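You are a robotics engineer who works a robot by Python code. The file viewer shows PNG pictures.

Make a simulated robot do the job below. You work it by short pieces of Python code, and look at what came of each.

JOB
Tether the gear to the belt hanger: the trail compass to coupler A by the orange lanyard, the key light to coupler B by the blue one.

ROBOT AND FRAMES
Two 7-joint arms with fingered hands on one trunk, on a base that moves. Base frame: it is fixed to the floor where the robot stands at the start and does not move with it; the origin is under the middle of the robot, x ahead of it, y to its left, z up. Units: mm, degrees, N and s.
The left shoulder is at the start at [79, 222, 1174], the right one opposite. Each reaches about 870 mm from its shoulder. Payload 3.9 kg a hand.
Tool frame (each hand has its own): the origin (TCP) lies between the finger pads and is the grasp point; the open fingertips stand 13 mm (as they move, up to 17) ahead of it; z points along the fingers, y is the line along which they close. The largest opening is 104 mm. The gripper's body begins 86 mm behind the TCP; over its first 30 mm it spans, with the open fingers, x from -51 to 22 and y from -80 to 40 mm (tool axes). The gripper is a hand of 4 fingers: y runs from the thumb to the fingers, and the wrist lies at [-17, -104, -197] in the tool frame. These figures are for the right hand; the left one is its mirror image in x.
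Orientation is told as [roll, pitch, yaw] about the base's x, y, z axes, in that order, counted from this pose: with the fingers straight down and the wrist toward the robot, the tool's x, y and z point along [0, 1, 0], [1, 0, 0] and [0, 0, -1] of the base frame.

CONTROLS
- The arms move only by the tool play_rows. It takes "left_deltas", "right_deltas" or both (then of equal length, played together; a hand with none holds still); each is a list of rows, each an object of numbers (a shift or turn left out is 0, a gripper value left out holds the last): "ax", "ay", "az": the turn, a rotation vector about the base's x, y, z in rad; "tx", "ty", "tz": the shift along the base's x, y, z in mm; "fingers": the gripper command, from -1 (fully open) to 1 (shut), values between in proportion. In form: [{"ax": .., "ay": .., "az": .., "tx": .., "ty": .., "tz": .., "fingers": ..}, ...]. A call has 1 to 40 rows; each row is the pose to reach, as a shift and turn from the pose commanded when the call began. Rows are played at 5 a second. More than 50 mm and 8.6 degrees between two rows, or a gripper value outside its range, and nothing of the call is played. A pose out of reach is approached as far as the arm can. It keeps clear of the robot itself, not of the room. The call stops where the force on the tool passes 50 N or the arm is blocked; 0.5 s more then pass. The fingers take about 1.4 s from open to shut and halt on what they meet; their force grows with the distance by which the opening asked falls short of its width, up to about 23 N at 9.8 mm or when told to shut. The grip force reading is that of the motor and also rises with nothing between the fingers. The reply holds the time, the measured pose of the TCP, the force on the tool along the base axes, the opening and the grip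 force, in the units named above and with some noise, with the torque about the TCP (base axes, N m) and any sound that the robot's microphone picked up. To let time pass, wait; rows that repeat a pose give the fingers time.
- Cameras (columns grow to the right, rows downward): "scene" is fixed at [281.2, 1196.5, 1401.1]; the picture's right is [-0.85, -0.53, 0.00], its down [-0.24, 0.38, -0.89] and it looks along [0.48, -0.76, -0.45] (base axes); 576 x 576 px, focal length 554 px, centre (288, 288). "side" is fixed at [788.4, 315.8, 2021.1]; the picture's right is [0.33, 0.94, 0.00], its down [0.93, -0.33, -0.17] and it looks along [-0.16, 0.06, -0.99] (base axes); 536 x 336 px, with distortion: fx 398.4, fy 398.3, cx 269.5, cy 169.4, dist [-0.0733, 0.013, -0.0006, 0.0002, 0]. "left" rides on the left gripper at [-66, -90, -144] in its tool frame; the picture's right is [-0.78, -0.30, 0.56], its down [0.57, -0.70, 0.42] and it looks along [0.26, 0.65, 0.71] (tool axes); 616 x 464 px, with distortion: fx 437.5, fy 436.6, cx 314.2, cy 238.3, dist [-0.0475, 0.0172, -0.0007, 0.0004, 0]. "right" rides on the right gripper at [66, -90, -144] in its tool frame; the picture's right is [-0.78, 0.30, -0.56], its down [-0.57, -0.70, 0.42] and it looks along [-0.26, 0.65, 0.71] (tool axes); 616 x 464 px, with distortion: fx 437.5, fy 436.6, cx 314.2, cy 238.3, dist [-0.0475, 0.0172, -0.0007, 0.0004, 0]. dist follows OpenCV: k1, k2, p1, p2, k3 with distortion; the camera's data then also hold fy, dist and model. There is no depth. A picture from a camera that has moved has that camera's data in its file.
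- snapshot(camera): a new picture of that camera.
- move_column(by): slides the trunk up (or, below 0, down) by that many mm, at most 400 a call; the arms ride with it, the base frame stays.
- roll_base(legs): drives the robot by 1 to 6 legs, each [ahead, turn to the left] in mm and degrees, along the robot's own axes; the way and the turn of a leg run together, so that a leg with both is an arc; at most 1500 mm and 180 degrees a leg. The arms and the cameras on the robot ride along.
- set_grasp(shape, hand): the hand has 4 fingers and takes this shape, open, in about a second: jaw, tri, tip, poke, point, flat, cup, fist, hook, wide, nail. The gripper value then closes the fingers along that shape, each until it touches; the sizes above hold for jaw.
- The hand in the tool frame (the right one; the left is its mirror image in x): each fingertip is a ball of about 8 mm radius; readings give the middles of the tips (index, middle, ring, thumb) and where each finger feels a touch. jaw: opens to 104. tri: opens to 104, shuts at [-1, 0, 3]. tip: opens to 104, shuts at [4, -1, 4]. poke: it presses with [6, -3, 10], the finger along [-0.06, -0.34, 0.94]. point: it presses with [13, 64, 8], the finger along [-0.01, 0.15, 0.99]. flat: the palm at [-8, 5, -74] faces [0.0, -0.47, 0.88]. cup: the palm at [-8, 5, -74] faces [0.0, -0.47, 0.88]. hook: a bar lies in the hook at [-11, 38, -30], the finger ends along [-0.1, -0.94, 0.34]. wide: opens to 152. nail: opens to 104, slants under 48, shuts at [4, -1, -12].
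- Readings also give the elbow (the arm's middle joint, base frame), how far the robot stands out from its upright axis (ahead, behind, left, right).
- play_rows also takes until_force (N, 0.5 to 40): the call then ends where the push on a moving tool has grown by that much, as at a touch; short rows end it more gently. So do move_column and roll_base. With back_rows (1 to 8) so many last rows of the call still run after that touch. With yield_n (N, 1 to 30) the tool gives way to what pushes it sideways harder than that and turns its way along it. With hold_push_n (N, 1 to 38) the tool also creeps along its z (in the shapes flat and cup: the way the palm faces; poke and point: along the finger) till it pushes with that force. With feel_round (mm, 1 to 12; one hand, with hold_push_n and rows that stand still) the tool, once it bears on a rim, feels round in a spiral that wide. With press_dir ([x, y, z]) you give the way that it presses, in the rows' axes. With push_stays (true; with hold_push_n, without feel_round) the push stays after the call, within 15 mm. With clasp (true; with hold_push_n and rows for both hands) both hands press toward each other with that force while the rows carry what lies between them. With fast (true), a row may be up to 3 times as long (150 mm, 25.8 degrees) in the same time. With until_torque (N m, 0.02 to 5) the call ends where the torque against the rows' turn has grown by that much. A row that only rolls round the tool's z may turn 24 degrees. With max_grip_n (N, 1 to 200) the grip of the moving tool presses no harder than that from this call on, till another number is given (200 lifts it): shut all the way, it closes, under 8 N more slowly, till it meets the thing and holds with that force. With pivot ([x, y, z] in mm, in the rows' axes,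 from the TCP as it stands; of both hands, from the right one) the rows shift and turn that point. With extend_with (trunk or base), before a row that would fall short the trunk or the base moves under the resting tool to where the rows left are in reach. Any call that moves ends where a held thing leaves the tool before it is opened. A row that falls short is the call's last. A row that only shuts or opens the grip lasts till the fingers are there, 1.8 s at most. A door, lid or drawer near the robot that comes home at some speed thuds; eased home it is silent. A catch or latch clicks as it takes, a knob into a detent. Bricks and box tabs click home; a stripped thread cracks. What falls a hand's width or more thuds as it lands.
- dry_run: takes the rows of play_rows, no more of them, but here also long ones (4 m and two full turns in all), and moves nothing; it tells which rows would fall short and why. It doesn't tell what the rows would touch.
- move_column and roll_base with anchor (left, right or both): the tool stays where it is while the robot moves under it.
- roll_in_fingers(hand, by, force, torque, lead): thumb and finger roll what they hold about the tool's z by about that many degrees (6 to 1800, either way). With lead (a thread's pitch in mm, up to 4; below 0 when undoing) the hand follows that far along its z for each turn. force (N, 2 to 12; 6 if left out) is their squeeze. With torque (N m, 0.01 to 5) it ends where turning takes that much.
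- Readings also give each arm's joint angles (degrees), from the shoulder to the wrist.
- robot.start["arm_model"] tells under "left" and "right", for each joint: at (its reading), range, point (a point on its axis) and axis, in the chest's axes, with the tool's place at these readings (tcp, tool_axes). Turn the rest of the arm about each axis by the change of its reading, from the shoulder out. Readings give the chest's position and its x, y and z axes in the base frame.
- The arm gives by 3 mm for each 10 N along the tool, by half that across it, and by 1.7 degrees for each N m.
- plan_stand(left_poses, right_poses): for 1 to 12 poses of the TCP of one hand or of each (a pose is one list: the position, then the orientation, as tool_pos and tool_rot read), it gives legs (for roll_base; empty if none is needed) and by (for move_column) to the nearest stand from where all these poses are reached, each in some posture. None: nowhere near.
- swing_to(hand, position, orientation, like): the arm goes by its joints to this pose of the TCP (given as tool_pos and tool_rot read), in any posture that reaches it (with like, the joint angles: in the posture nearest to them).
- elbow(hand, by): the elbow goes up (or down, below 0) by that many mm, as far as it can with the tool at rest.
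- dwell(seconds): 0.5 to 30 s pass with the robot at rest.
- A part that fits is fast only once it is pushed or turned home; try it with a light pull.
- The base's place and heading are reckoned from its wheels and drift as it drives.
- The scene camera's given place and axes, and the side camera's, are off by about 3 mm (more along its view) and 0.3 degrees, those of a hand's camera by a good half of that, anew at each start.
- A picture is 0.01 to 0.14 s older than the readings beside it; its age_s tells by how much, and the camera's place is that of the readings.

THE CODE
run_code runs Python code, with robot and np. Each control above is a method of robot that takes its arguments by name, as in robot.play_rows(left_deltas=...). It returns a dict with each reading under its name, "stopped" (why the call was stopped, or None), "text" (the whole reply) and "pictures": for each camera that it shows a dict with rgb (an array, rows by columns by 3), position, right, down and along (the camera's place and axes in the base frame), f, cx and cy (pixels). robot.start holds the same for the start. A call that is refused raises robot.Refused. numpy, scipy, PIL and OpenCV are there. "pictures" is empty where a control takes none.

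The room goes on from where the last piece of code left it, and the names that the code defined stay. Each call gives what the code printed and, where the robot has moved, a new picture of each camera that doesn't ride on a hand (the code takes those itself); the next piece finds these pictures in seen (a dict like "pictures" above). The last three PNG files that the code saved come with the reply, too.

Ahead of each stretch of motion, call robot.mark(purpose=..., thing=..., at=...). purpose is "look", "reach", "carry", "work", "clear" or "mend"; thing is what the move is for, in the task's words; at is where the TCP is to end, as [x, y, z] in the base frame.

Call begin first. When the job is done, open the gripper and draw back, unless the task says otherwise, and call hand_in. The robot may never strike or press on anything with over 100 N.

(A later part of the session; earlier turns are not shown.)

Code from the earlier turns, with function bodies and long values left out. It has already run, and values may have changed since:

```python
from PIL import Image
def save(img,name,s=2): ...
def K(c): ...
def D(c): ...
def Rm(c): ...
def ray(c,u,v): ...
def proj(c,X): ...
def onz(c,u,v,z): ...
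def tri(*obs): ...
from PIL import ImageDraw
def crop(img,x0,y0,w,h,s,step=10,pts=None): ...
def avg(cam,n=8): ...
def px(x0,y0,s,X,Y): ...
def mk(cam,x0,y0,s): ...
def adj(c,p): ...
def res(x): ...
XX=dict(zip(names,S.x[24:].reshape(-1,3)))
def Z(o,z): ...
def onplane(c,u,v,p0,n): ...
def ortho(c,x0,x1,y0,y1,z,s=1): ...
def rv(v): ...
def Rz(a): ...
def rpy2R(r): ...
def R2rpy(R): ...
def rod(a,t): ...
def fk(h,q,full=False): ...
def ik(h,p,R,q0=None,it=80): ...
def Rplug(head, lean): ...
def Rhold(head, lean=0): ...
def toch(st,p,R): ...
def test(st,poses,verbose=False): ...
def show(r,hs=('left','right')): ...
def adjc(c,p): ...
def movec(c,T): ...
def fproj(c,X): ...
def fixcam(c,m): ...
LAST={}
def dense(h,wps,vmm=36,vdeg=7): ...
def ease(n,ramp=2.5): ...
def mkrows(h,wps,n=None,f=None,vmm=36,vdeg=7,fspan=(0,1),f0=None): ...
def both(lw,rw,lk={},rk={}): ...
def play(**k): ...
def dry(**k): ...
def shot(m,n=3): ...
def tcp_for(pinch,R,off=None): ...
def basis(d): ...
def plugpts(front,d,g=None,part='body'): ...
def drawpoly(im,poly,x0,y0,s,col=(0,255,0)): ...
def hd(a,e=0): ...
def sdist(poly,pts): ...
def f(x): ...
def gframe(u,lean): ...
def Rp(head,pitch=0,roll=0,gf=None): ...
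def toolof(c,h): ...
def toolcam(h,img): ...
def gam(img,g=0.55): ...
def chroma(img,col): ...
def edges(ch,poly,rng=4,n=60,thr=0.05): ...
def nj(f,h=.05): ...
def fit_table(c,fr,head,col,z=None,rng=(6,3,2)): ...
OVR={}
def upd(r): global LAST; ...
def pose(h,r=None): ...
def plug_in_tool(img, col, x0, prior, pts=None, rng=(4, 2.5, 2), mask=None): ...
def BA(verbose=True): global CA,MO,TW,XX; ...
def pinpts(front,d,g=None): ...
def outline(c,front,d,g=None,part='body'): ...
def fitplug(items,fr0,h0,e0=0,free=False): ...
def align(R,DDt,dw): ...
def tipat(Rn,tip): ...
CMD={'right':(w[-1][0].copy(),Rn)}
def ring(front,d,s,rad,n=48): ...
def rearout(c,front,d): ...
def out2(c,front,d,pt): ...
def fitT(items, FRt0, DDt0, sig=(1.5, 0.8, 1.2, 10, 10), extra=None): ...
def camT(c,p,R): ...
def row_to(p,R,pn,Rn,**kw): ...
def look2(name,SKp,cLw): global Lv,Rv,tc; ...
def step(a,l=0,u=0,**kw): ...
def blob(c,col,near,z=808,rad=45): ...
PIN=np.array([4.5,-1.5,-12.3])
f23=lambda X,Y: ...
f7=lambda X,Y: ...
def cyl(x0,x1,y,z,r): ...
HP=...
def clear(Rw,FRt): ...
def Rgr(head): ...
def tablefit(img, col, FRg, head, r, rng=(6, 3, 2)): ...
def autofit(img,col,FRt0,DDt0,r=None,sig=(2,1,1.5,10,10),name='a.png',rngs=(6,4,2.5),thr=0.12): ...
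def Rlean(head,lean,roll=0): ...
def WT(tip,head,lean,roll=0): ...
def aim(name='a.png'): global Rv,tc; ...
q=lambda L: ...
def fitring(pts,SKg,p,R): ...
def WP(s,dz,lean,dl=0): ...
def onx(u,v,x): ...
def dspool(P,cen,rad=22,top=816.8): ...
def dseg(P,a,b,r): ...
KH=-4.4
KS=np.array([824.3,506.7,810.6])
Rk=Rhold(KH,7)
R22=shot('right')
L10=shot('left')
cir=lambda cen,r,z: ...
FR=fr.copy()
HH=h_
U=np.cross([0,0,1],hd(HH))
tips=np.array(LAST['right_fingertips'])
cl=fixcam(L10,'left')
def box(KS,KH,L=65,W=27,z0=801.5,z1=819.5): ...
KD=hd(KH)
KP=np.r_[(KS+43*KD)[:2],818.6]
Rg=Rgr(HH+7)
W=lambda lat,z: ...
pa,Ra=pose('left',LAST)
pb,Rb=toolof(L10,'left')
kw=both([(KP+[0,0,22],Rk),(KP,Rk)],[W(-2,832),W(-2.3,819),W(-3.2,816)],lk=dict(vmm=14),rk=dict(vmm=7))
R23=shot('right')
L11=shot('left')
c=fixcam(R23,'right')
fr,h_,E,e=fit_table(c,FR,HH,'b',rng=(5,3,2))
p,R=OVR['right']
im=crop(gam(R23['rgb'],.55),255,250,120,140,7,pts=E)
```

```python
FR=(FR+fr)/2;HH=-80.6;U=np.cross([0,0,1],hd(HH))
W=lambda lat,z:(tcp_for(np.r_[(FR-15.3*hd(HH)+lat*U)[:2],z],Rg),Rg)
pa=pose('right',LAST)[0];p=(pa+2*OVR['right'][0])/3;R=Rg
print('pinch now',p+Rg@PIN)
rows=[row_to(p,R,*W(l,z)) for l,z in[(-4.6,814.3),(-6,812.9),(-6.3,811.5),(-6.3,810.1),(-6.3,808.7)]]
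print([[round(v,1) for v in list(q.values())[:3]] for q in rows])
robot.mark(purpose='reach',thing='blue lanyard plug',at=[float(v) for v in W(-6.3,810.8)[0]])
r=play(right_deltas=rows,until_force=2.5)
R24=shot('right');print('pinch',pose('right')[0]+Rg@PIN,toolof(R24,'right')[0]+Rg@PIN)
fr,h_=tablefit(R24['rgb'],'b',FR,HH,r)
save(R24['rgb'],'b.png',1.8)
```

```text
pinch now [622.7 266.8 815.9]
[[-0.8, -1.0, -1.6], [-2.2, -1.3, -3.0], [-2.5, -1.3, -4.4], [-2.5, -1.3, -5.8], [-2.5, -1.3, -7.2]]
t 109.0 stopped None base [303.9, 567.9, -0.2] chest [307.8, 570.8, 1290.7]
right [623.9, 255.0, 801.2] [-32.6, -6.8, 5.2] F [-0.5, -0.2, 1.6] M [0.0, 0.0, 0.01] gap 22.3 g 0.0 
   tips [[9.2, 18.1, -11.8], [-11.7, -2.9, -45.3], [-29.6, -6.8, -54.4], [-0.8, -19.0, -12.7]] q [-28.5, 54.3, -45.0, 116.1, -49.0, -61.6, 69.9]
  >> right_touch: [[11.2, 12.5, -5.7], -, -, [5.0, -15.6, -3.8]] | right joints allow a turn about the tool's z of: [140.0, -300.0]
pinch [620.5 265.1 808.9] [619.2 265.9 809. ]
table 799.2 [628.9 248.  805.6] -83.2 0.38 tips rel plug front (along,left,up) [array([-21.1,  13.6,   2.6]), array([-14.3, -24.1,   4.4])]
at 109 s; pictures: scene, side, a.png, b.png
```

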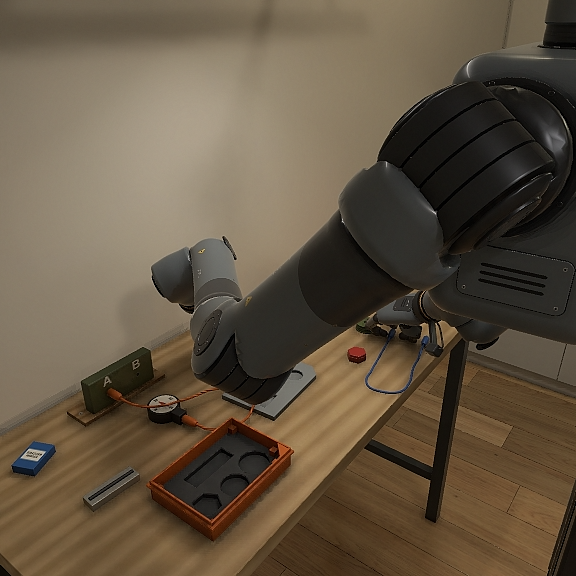

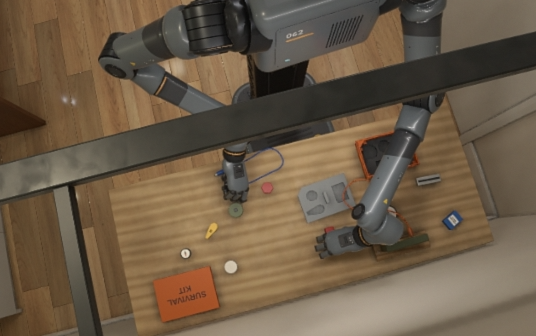

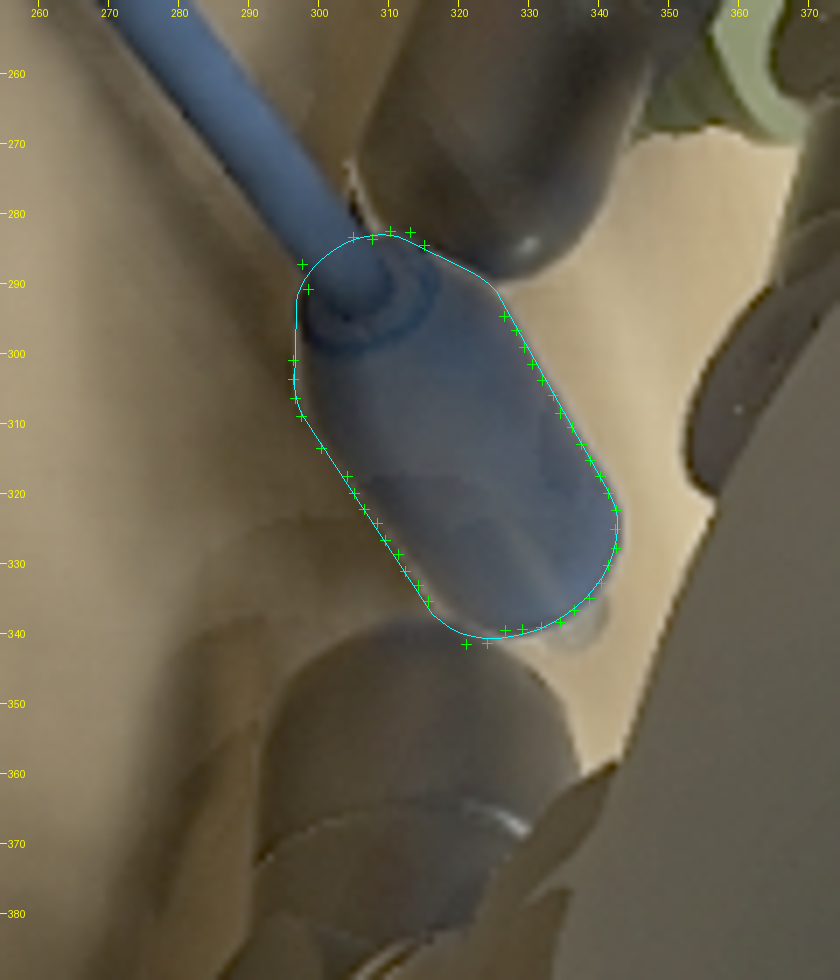

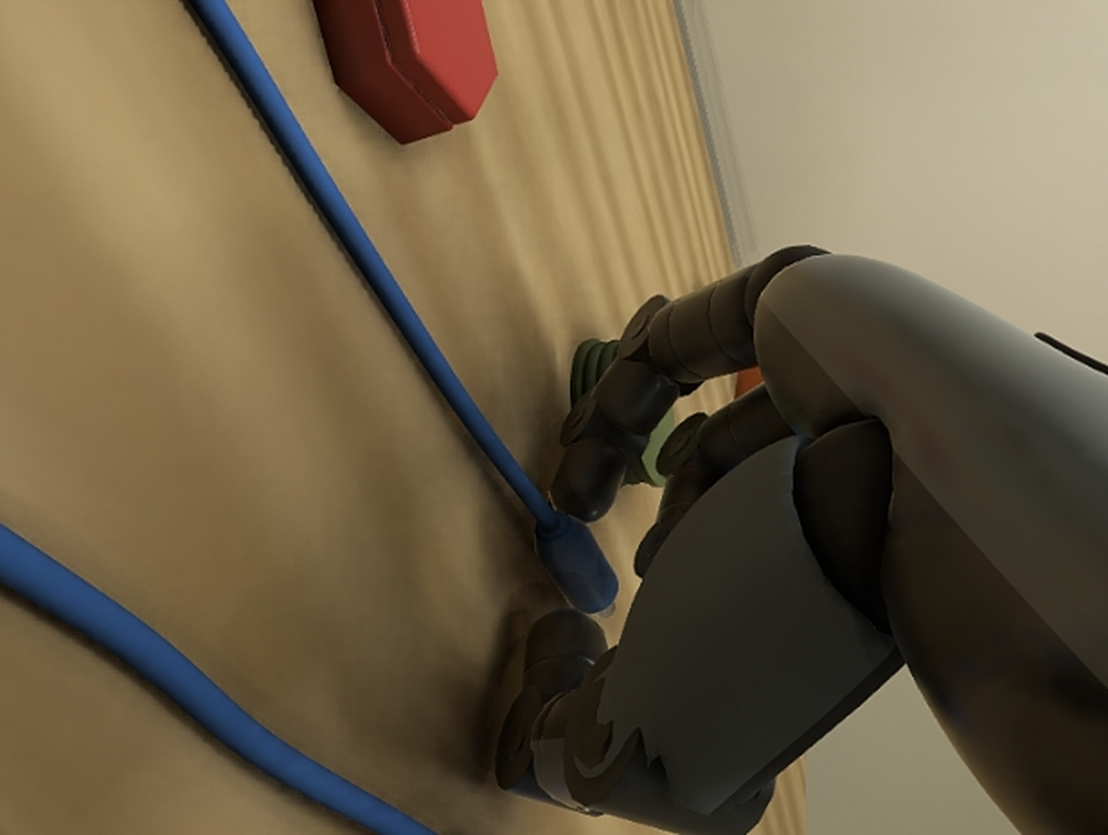

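```python
t=2.2*hd(-80)
sh=dict(tx=float(t[0]),ty=float(t[1]))
robot.mark(purpose='reach',thing='blue lanyard plug',at=[float(v) for v in pose('right')[0]+t])
r=play(right_deltas=[dict(**sh),dict(**sh,fingers=1),dict(**sh,fingers=1)],hold_push_n=3.5,press_dir=[0,0,-1],max_grip_n=10)
R25=shot('right');print('pinch',pose('right')[0]+Rg@PIN,toolof(R25,'right')[0]+Rg@PIN)
fr,h_=tablefit(R25['rgb'],'b',FR+[-4,0,0],-76,r,rng=(10,6,3,2))
save(R25['rgb'],'b.png',1.8)
```

```text
t 110.1 stopped None base [303.9, 567.9, -0.2] chest [308.5, 569.2, 1290.6]
right [624.0, 254.9, 801.6] [-32.6, -7.1, 5.1] F [0.4, 0.0, 1.7] M [0.02, -0.02, -0.03] gap 10.7 g 10.4 
   tips [[8.5, 9.9, -11.9], [-11.7, -2.9, -45.3], [-29.6, -6.8, -54.4], [-0.2, -14.9, -13.3]] q [-28.6, 54.5, -44.7, 116.0, -49.0, -61.2, 70.3]
  >> left_mean force: [-0.17, 0.1, -0.11] | right_mean force: [1.23, 0.35, 2.62] | right_touch: [[9.9, 4.3, -7.9], -, -, [3.4, -7.9, -10.2]] | right joints allow a turn about the tool's z of: [140.0, -300.0]
pinch [620.6 265.  809.3] [621.6 263.5 808.1]
table 799.1 [622.8 247.8 805.6] -83.7 0.46 tips rel plug front (along,left,up) [array([-20.3,  11.4,   2.6]), array([-14.3, -14.1,   5.4])]
at 110 s; pictures: scene, side, a.png, b.png
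```

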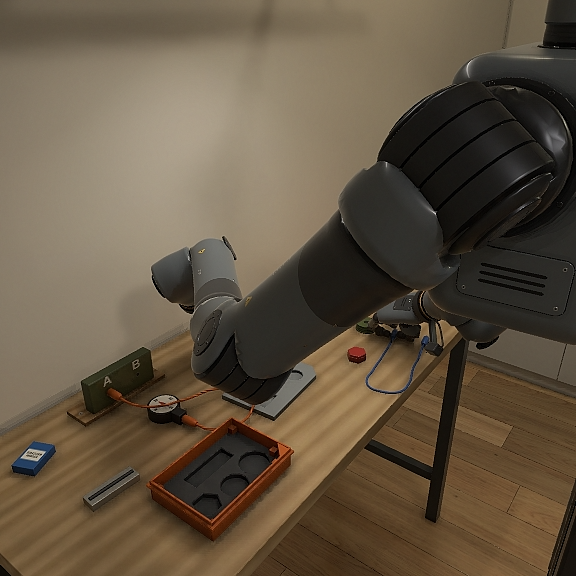

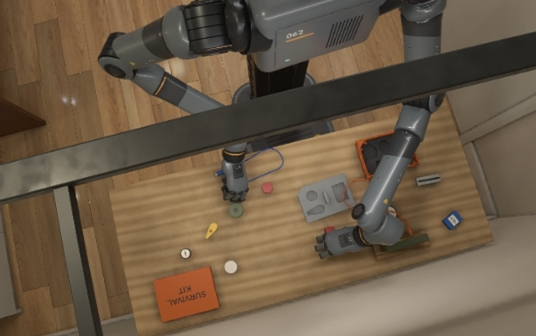

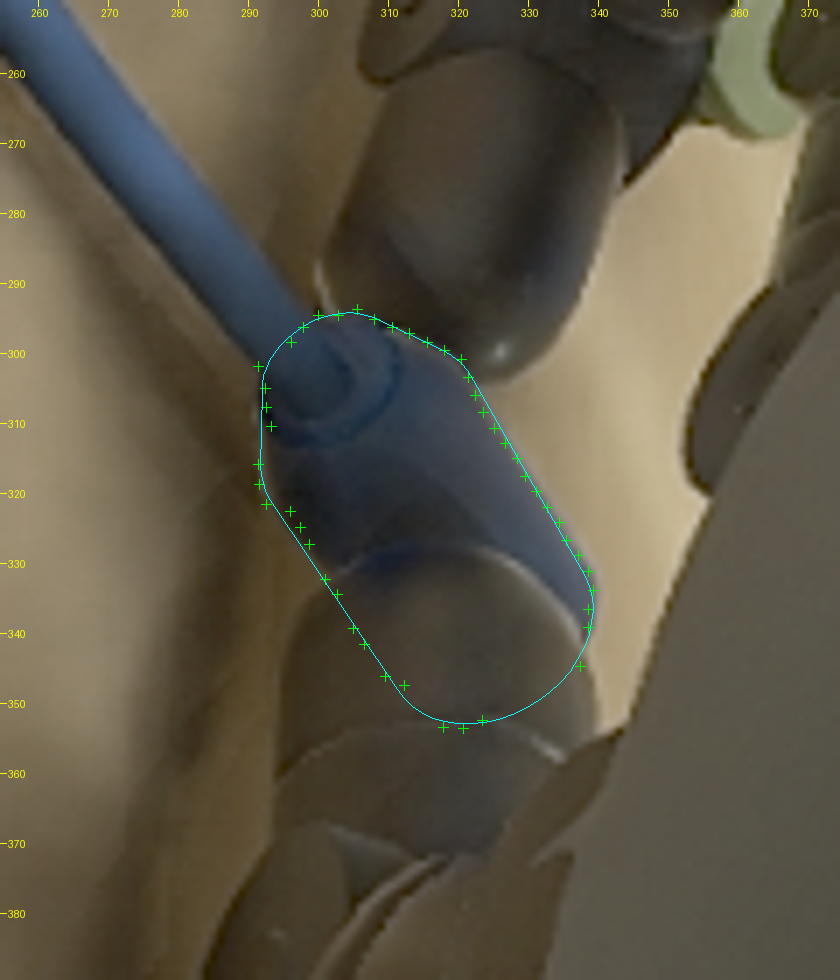

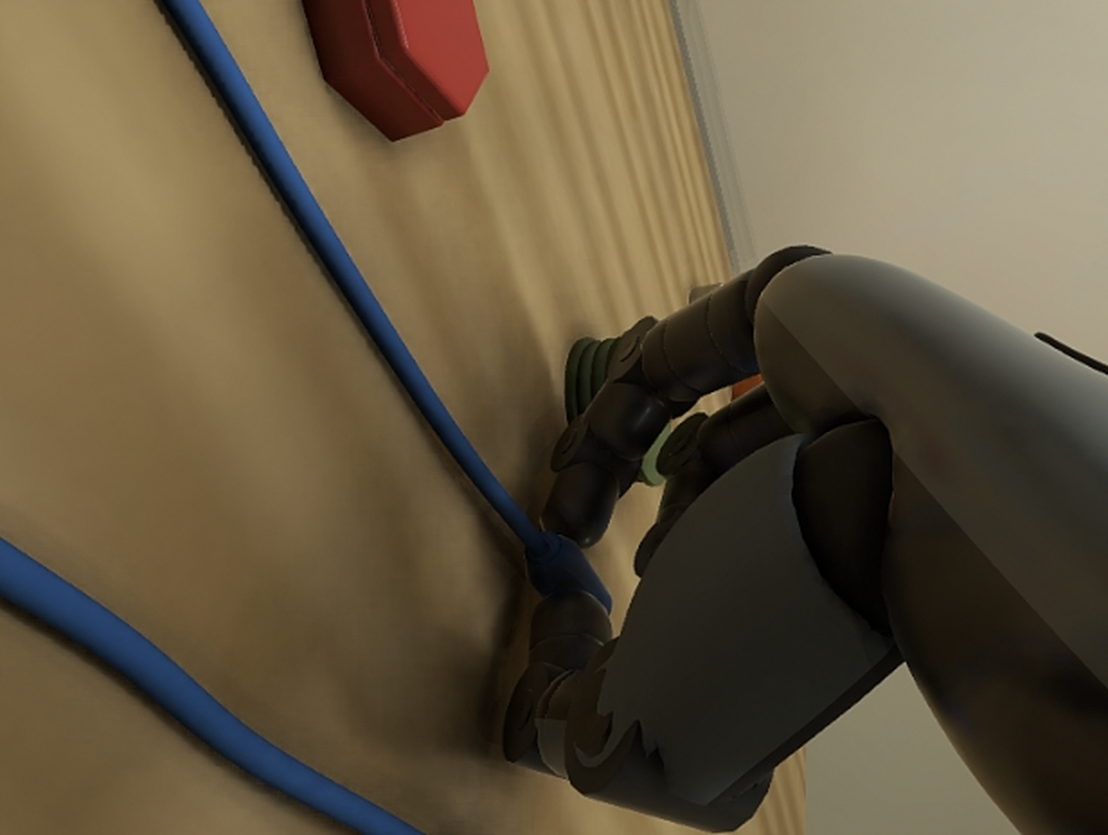

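```python
rr=[dict(tz=z) for z in(3,8,15,22,27,28)]
ll=[dict(tz=-1.0,fingers=.3),dict(tz=-1.3,fingers=.5),dict(tz=-1.3,fingers=.72)]+[dict(tz=-1.3,fingers=.72)]*3
robot.mark(purpose='reach',thing='key light',at=[float(v) for v in KP])
r=play(left_deltas=ll,right_deltas=rr,max_grip_n=14)
R26=shot('right');L12=shot('left')
save(np.hstack([L12['rgb'],R26['rgb']]),'b.png',1.5)
crop(gam(R26['rgb'],.5),265,265,110,110,9).save('a.png')
```

```text
t 111.7 stopped None base [303.9, 567.9, -0.2] chest [308.6, 568.8, 1290.6]
left [868.4, 504.3, 818.9] [6.9, 0.1, -94.4] F [0.2, -0.3, -0.5] M [-0.02, -0.02, -0.01] gap 24.0 g 14.1 
   tips [[-9.3, 20.6, 3.0], [11.2, 20.6, 4.3], [30.7, 13.7, 0.1], [-0.7, -19.0, 2.0]] q [38.7, 11.9, -46.7, 69.4, 62.2, -59.3, -57.4]
right [624.5, 252.6, 827.4] [-32.6, -7.0, 5.1] F [-0.1, -0.3, -0.6] M [0.0, 0.0, -0.02] gap 7.6 g 6.2 
   tips [[7.6, 9.2, -12.2], [-11.5, -1.4, -56.8], [-30.4, -5.0, -63.8], [0.5, -14.3, -14.4]] q [-30.7, 56.9, -42.8, 121.7, -46.9, -62.9, 67.6]
  >> left_touch: [[-8.0, 15.1, 4.4], [10.8, 14.8, 4.9], -, [-0.1, -13.4, 3.9]] | right_touch: [[6.9, 4.2, -10.1], -, -, [2.1, -7.4, -11.6]] | left joints allow a turn about the tool's z of: [40.0, -70.0] | right joints allow a turn about the tool's z of: [140.0, -300.0]
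at 112 s; pictures: scene, side, b.png, a.png
```

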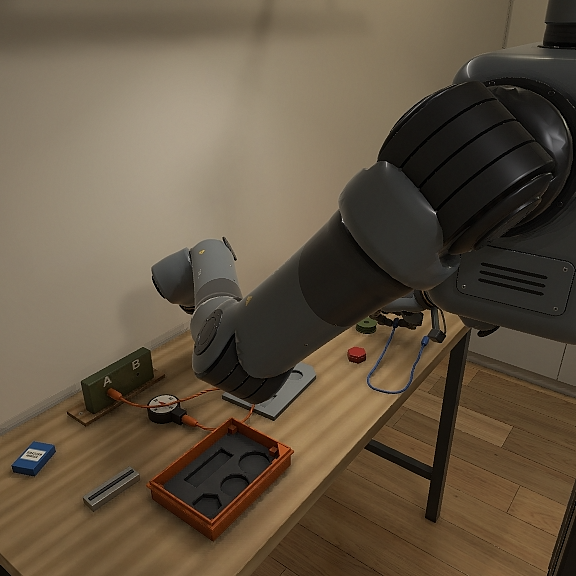

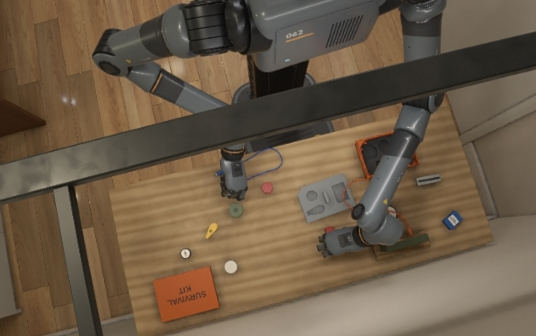

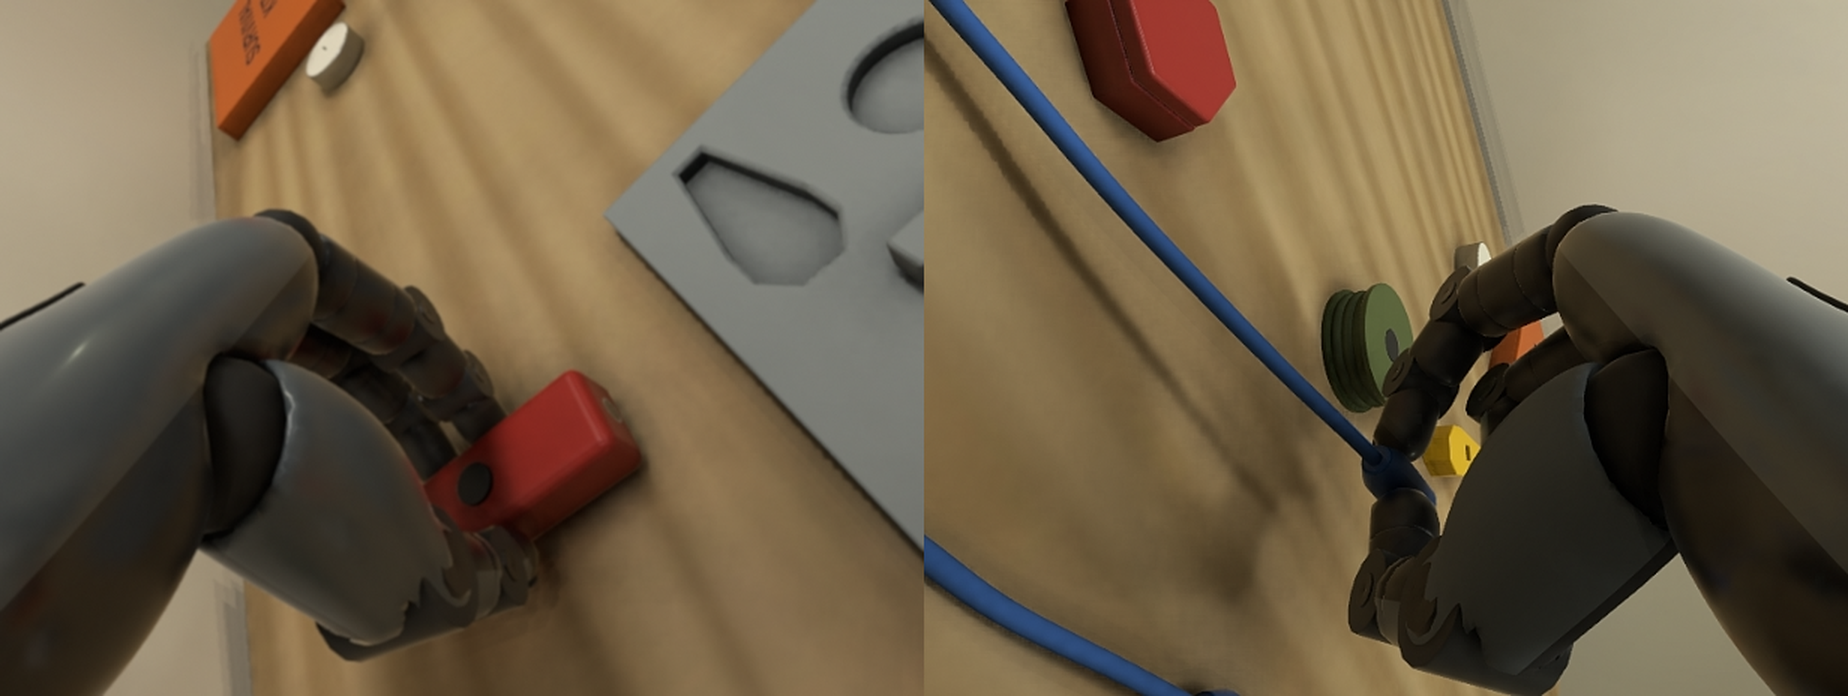

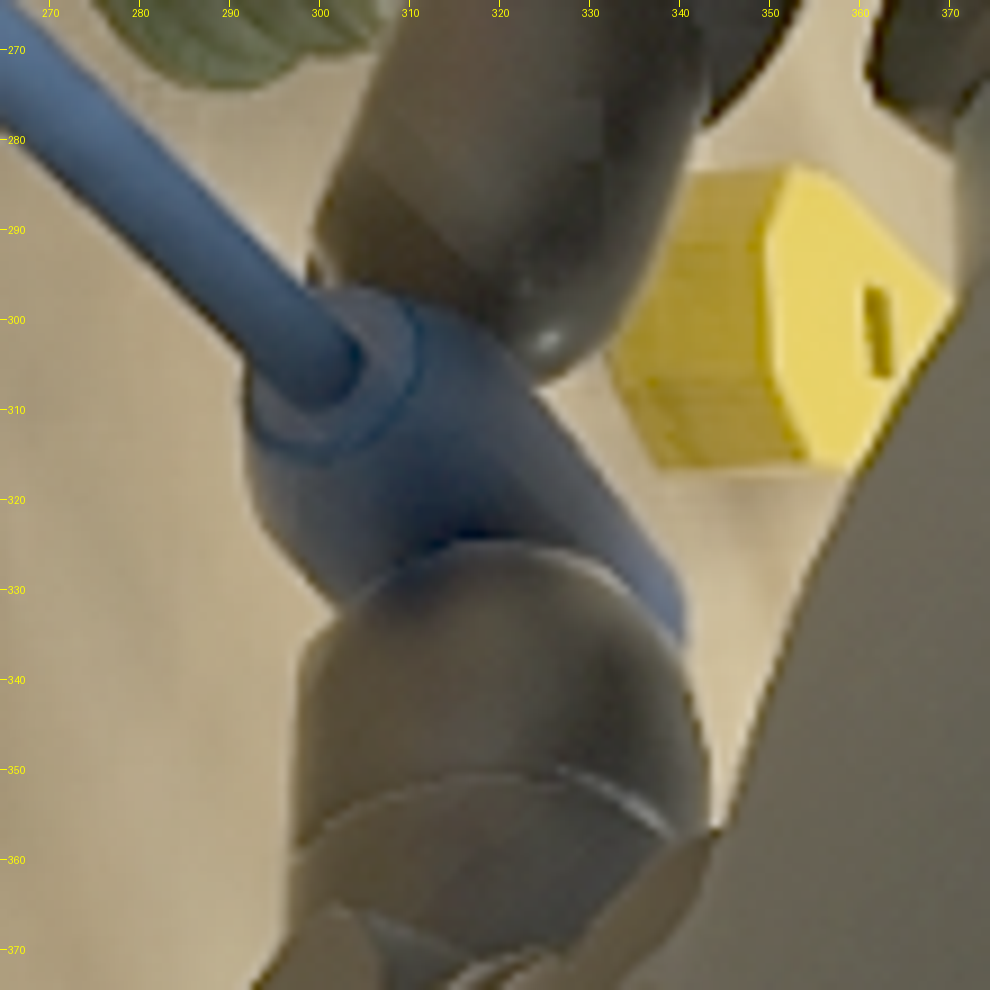

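```python
a=crop(gam(L11['rgb'],.55),275,235,165,165,6);b=crop(gam(L12['rgb'],.55),275,235,165,165,6)
im=Image.new('RGB',(1980,990));im.paste(a,(0,0));im.paste(b,(990,0));im.save('a.png')
for L in(L10,L11,L12): print(toolof(L,'left')[0])
```

```text
[867.1 505.  885.2]
[866.1 503.9 817.9]
[867.8 502.5 818.3]
at 112 s; pictures: a.png
```

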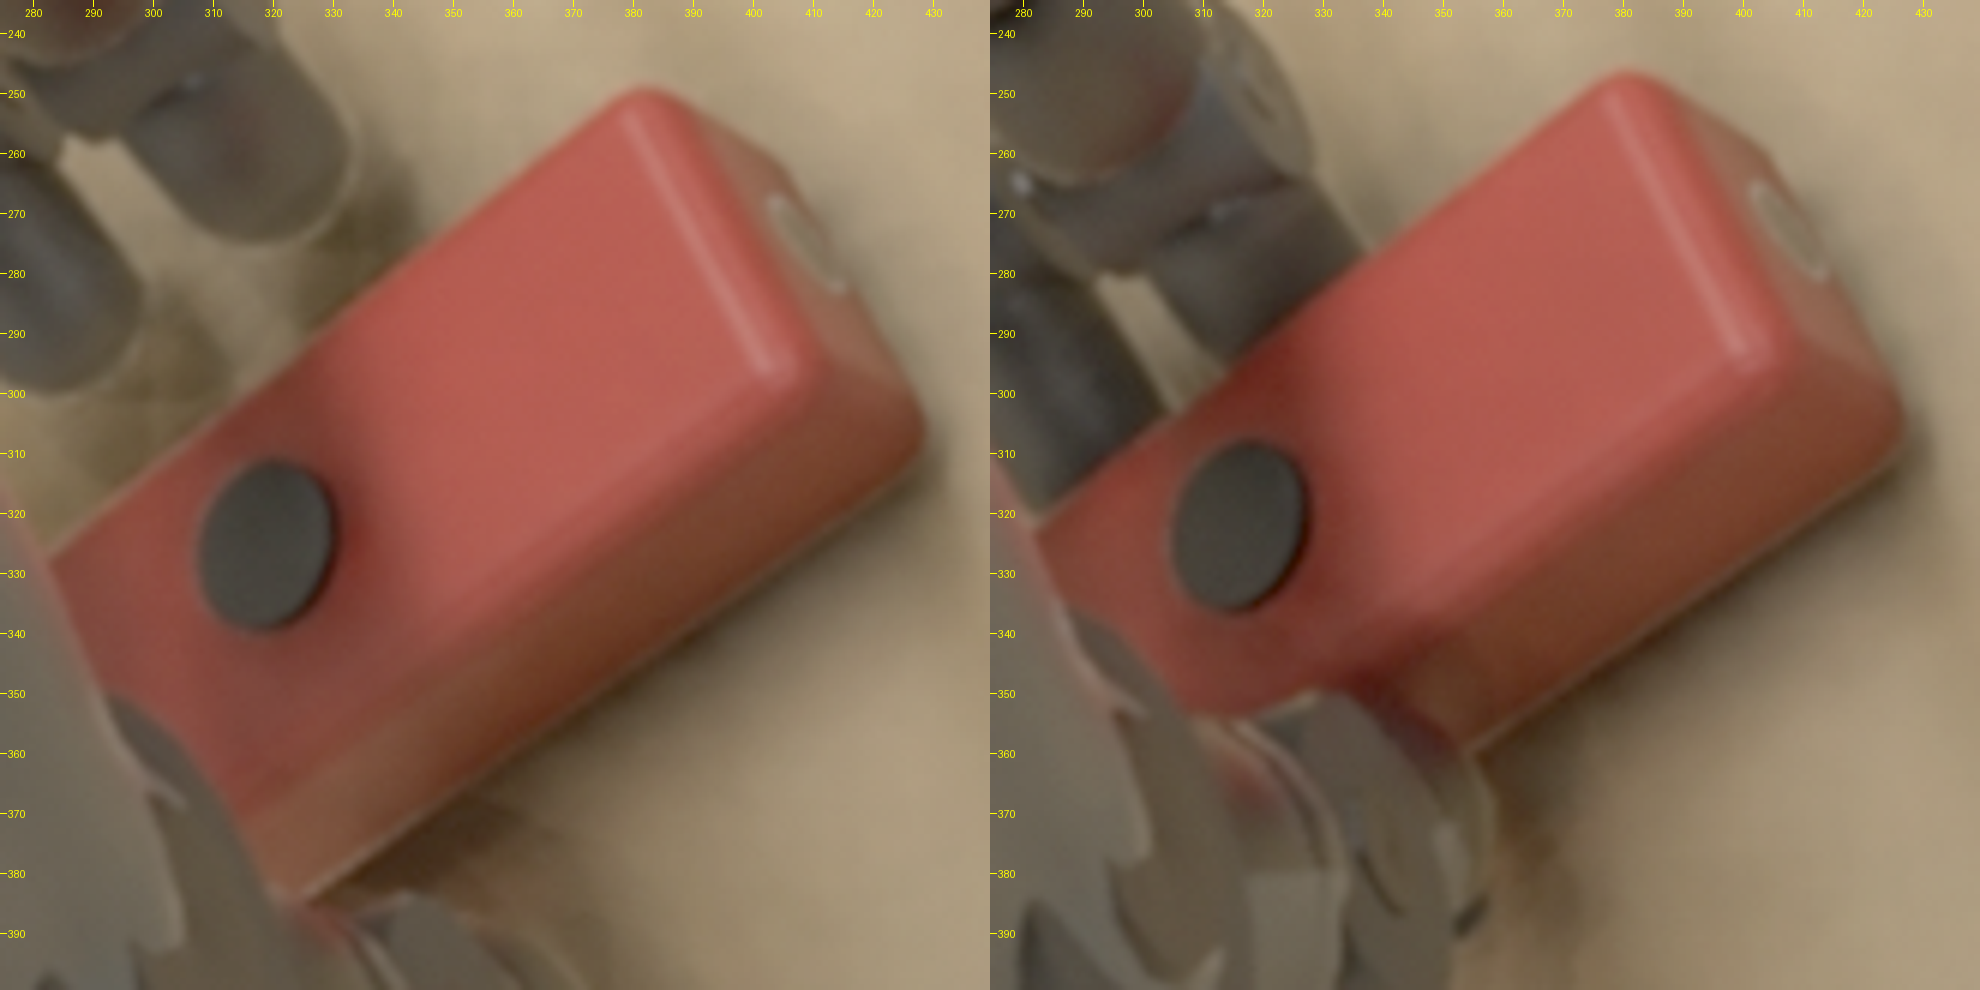

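```python
c10,c11,c12=[fixcam(L,'left') for L in(L10,L11,L12)]
print(tri((c10,399.3,347.2),(c11,318.6,325.2)))
print('KS proj',fproj(c11,[KS]),onz(c11,408.6,275,810.6),onz(c12,407.5,272.7,810.6),onz(c12,315.6,322,821))
im=crop(gam(L12['rgb'],.55),275,235,165,165,6,pts=fproj(c12,[KS]))
for b,co in zip(box(KS,KH),[(255,255,0),(0,255,255)]): drawpoly(im,fproj(c12,b),275,235,6,co)
im.save('a.png')
p,R=toolof(L12,'left');print([np.round(p+R@np.array(t)-[0,0,801.5],1) for t in r['left_fingertips']])
```

```text
(array([868.4, 498.3, 810.9]), [0.7, 0.7])
KS proj [[404.1 271.3]] [823.7 509.3 810.6] [825.2 506.4 810.6] [865.8 502.  821. ]
[array([857.3, 482.6,  12.8]), array([877.8, 481. ,  13.9]), array([897.1, 486.4,  20.4]), array([868.8, 521.4,  14.8])]
at 112 s; pictures: a.png
```

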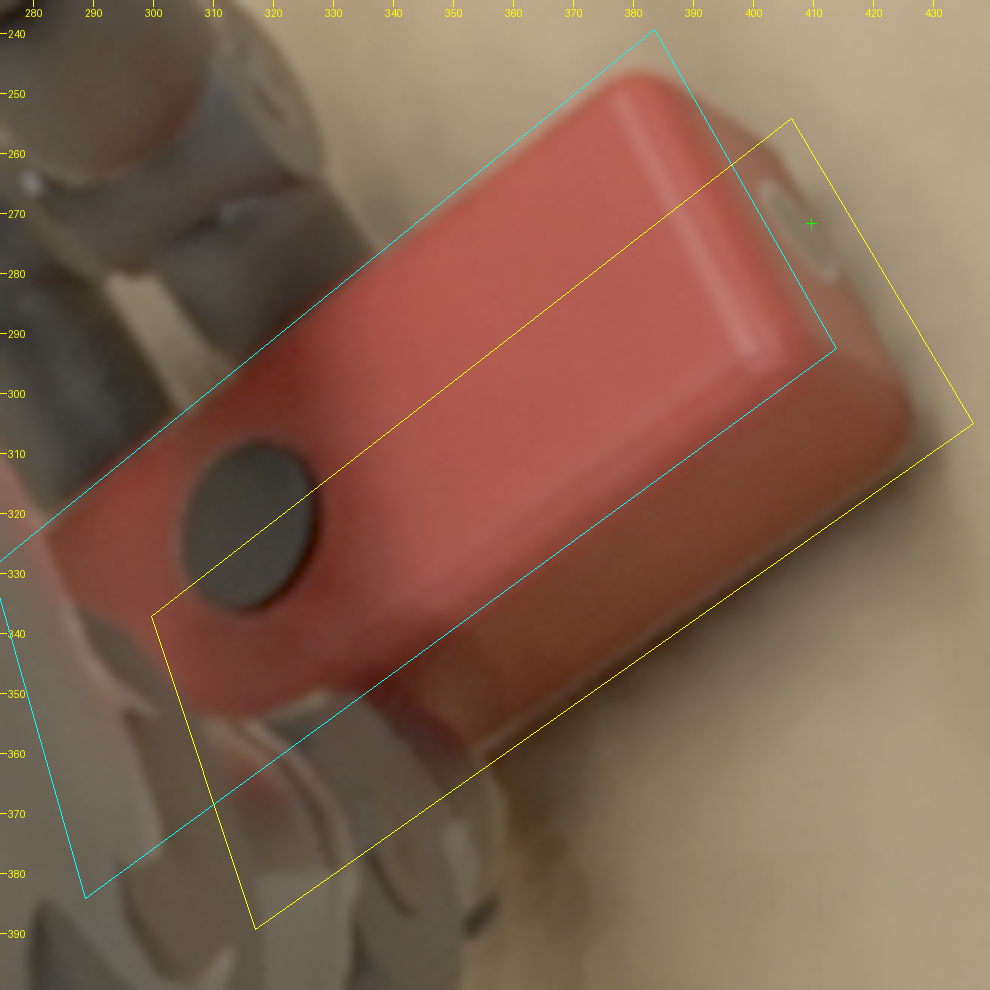

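```python
p,R=pose('right',r);GF=R.T@Rz(-76)
DDt=GF[:,0];FRt=np.array([4.6,-2.2,-10.5])+17*DDt
tc=toolcam('right',R26['rgb'])
cv=lambda L,x0,y0,s:np.array(L,float)/s+[x0-.5,y0-.5]
Eb=cv([(540,390),(600,467),(660,543),(684,590),(686,630),(480,335),(440,306),(243,410),(247,470),(260,520),(300,572),(335,605)],265,265,9)
Er=cv([(352,287),(402,298),(421,350),(395,415),(320,453),(268,438),(248,392)],265,265,9)
FRt,DDt=fitT([(tc,'body',Eb),(tc,'rear',Er)],FRt,DDt,sig=(2.5,.8,1.2,10,10))
print(FRt,DDt,'world dir',R@DDt,np.degrees(np.arctan2((R@DDt)[1],(R@DDt)[0])))
im=crop(gam(R26['rgb'],.5),265,265,110,110,9,pts=np.r_[Eb,Er])
for pt in['body','pin','rear']: drawpoly(im,out2(tc,FRt,DDt,pt),265,265,9,(0,255,255))
im.save('a.png')
for t in np.array(r['right_fingertips'])[[0,3]]: q=t-FRt;print('tip along',q@DDt,'radial',np.linalg.norm(q-DDt*(q@DDt)),GF.T@(q-DDt*(q@DDt)))
```

```text
change [-1.5 -0.1 -1.1 -0.4  0.2] abs yaw,pitch [-0.4  0.2] sd [1.1 0.6 0.5 1.4 0.9] maxres 1.8
[-7.6 -0.2 -1.1] [-0.8  0.1  0.5] world dir [ 0.2 -1.   0. ] -76.42028273574448
tip along -17.256281602645725 radial 12.070216116089187 [ 0.1 11.8  2.4]
tip along -16.04320736315012 radial 13.62683477076894 [ -0.1 -12.6   5.1]
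at 112 s; pictures: a.png
```

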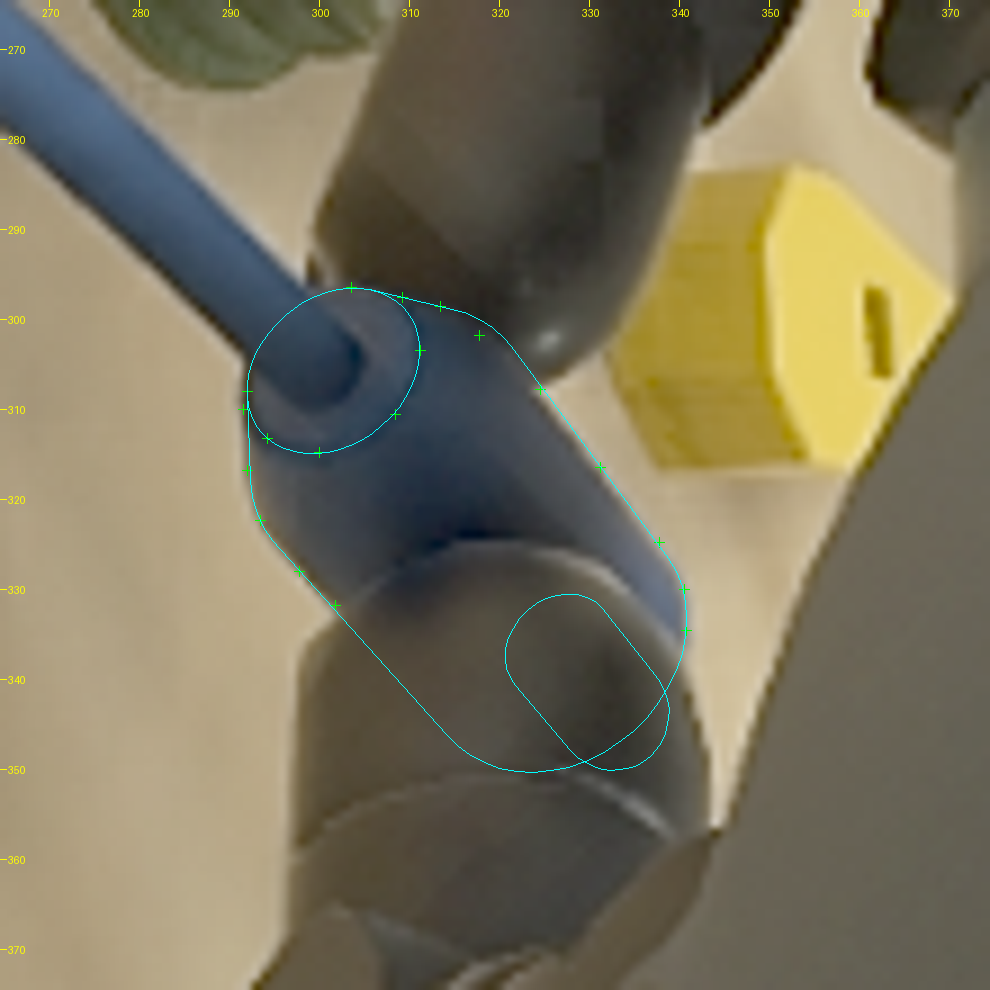

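```python
KU=np.cross([0,0,1],KD)
pL,RL=toolof(L12,'left');pL=(pL+pose('left',r)[0])/2
KSw=np.array([825.4,507.0,810.8]);KSt=RL.T@(KSw-pL);print('socket in left tool',KSt)
dL=15*KD+[0,0,38];KSl=KSw+dL
def leanof(DDt): return np.degrees(np.arctan2(DDt[2],-DDt[0]))
print('lean now',leanof(DDt))
Ri=align(Rlean(KH,33),DDt,KD);print(R2rpy(Ri),Ri@DDt)
stg=(tipat(Ri,KSl-20*KD-80*KU+[0,0,20]),Ri);ins=(tipat(Ri,KSl+10*KD),Ri)
st=(303.9,567.9,-0.2,1290.6)
test(st,[('stg','right',*stg),('ins','right',*ins),('L','left',pL+dL,RL)],True)
tcl=toolcam('left',L12['rgb'])
print('socket in right cam',fproj(tc,[Ri.T@(KSl-stg[0])]))
print('plug in left cam',fproj(tcl,[RL.T@(stg[0]+Ri@(FRt+k*DDt)-pL-dL) for k in(10,0,-26)]))
print(stg[0],ins[0])
```

```text
socket in left tool [-43.5  -0.3   2.6]
lean now 33.41468137690738
[-32.   -9.5  77. ] [ 1.  -0.1 -0. ]
stg [ -2.  47. -36. 118.  38. -30. -44.] 26.0 elbow [ 384.  146. 1079.]
ins [  8.  35. -46. 106.  26. -30. -34.] 38.0 elbow [ 437.  196. 1048.]
L [ 48.  19. -56.  72.  74. -56. -52.] 42.1 elbow [ 617.  827. 1119.]
socket in right cam [[323.2 237.9]]
plug in left cam [[343.6 104.3]
 [359.6  88.5]
 [403.4  45.3]]
[799.  430.7 863.9] [835.  508.1 843.9]
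at 112 s; pictures: none, as the robot has not moved
```

```python
cands=[(20,30,6),(26,30,6),(20,20,5),(20,35,0),(25,40,5),(20,80,40),(10,70,40),(30,90,50),(15,25,0),(15,15,0),(12,0,0),(12,0,25),(15,30,30),(15,40,40),(15,10,30)]
im=Image.fromarray(np.hstack([L12['rgb'],R26['rgb']])).resize((1848,696));d=ImageDraw.Draw(im)
for i,(b,rt,u) in enumerate(cands):
    P=tipat(Ri,KSl-b*KD-rt*KU+[0,0,u])
    a=fproj(tc,[Ri.T@(KSl-P)])[0];q=fproj(tcl,[RL.T@(P+Ri@(FRt+5*DDt)-pL-dL)])[0]
    print(i,(b,rt,u),a.round(),q.round())
    d.text(((a[0]+616)*1.5,a[1]*1.5),'+%d'%i,fill=(0,255,0));d.text((q[0]*1.5,q[1]*1.5),'+%d'%i,fill=(0,255,0))
im.save('a.png')
print('left cam pos rel socket',[(pL+RL@tcl['position']-KSw)@v for v in(KD,KU,[0,0,1])],'right cam rel tip',[(Ri@(tc['position']-FRt-9.8*DDt))@v for v in(KD,KU,[0,0,1])])
```

```text
0 (20, 30, 6) [341. 309.] [415. 176.]
1 (26, 30, 6) [345. 315.] [427. 166.]
2 (20, 20, 5) [342. 327.] [428. 193.]
3 (20, 35, 0) [353. 300.] [417. 175.]
4 (25, 40, 5) [347. 297.] [415. 155.]
5 (20, 80, 40) [293. 244.] [324.  70.]
6 (10, 70, 40) [283. 247.] [315.  98.]
7 (30, 90, 50) [287. 243.] [319.  27.]
8 (15, 25, 0) [349. 312.] [418. 198.]
9 (15, 15, 0) [348. 331.] [430. 214.]
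10 (12, 0, 0) [344. 358.] [442. 246.]
11 (12, 0, 25) [294. 362.] [409. 220.]
12 (15, 30, 30) [294. 310.] [374. 156.]
13 (15, 40, 40) [280. 296.] [348. 128.]
14 (15, 10, 30) [290. 346.] [396. 190.]
left cam pos rel socket [np.float64(-41.3851196867184), np.float64(90.40544581713291), np.float64(143.6578534032086)] right cam rel tip [np.float64(-163.3755529628435), np.float64(-80.75486985831573), np.float64(65.82291336974285)]
at 112 s; pictures: a.png
```

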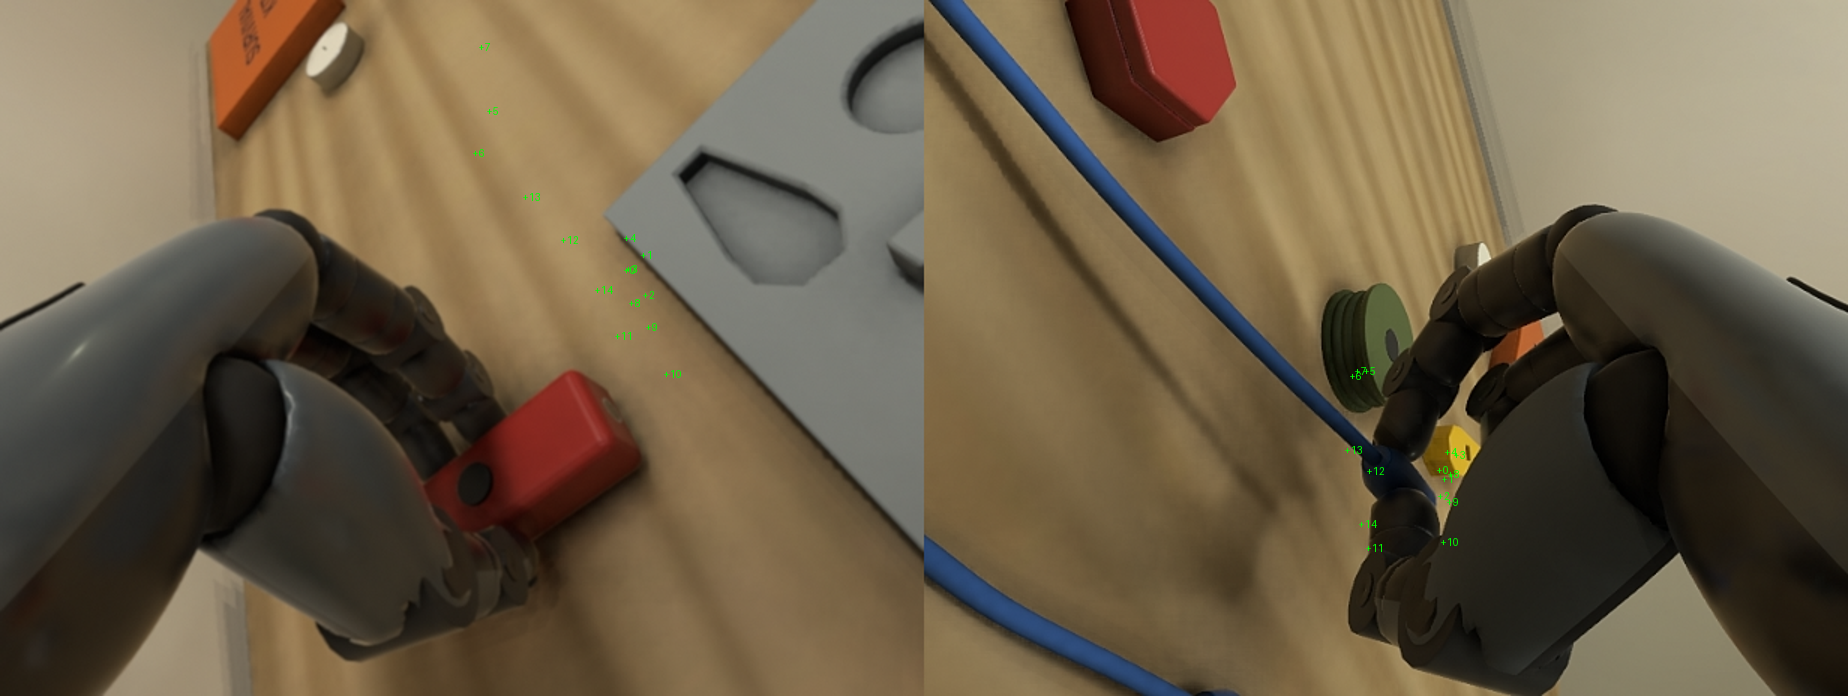

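```python
names=[k for k,v in globals().items() if isinstance(v,dict) and 'rgb' in v and k[0]=='L'];print(names)
ims=[globals()[k]['rgb'] for k in names][-12:]
while len(ims)%4: ims.append(np.zeros_like(ims[0]))
Image.fromarray(np.vstack([np.hstack(ims[i:i+4]) for i in range(0,len(ims),4)])).resize((1848,348*len(ims)//4)).save('a.png')
print({k:v.shape for k,v in HP.items()})
```

```text
['L0', 'L1', 'L2', 'L3', 'L4', 'L5', 'L6', 'Lv', 'L7', 'L8', 'L9', 'L10', 'L11', 'L12', 'L']
{'midPIP': (120, 3), 'midDIP': (120, 3), 'ringPIP': (120, 3), 'ringDIP': (120, 3), 'idxDIP': (120, 3), 'thIP': (120, 3), 'knuck': (120, 3)}
at 112 s; pictures: a.png
```

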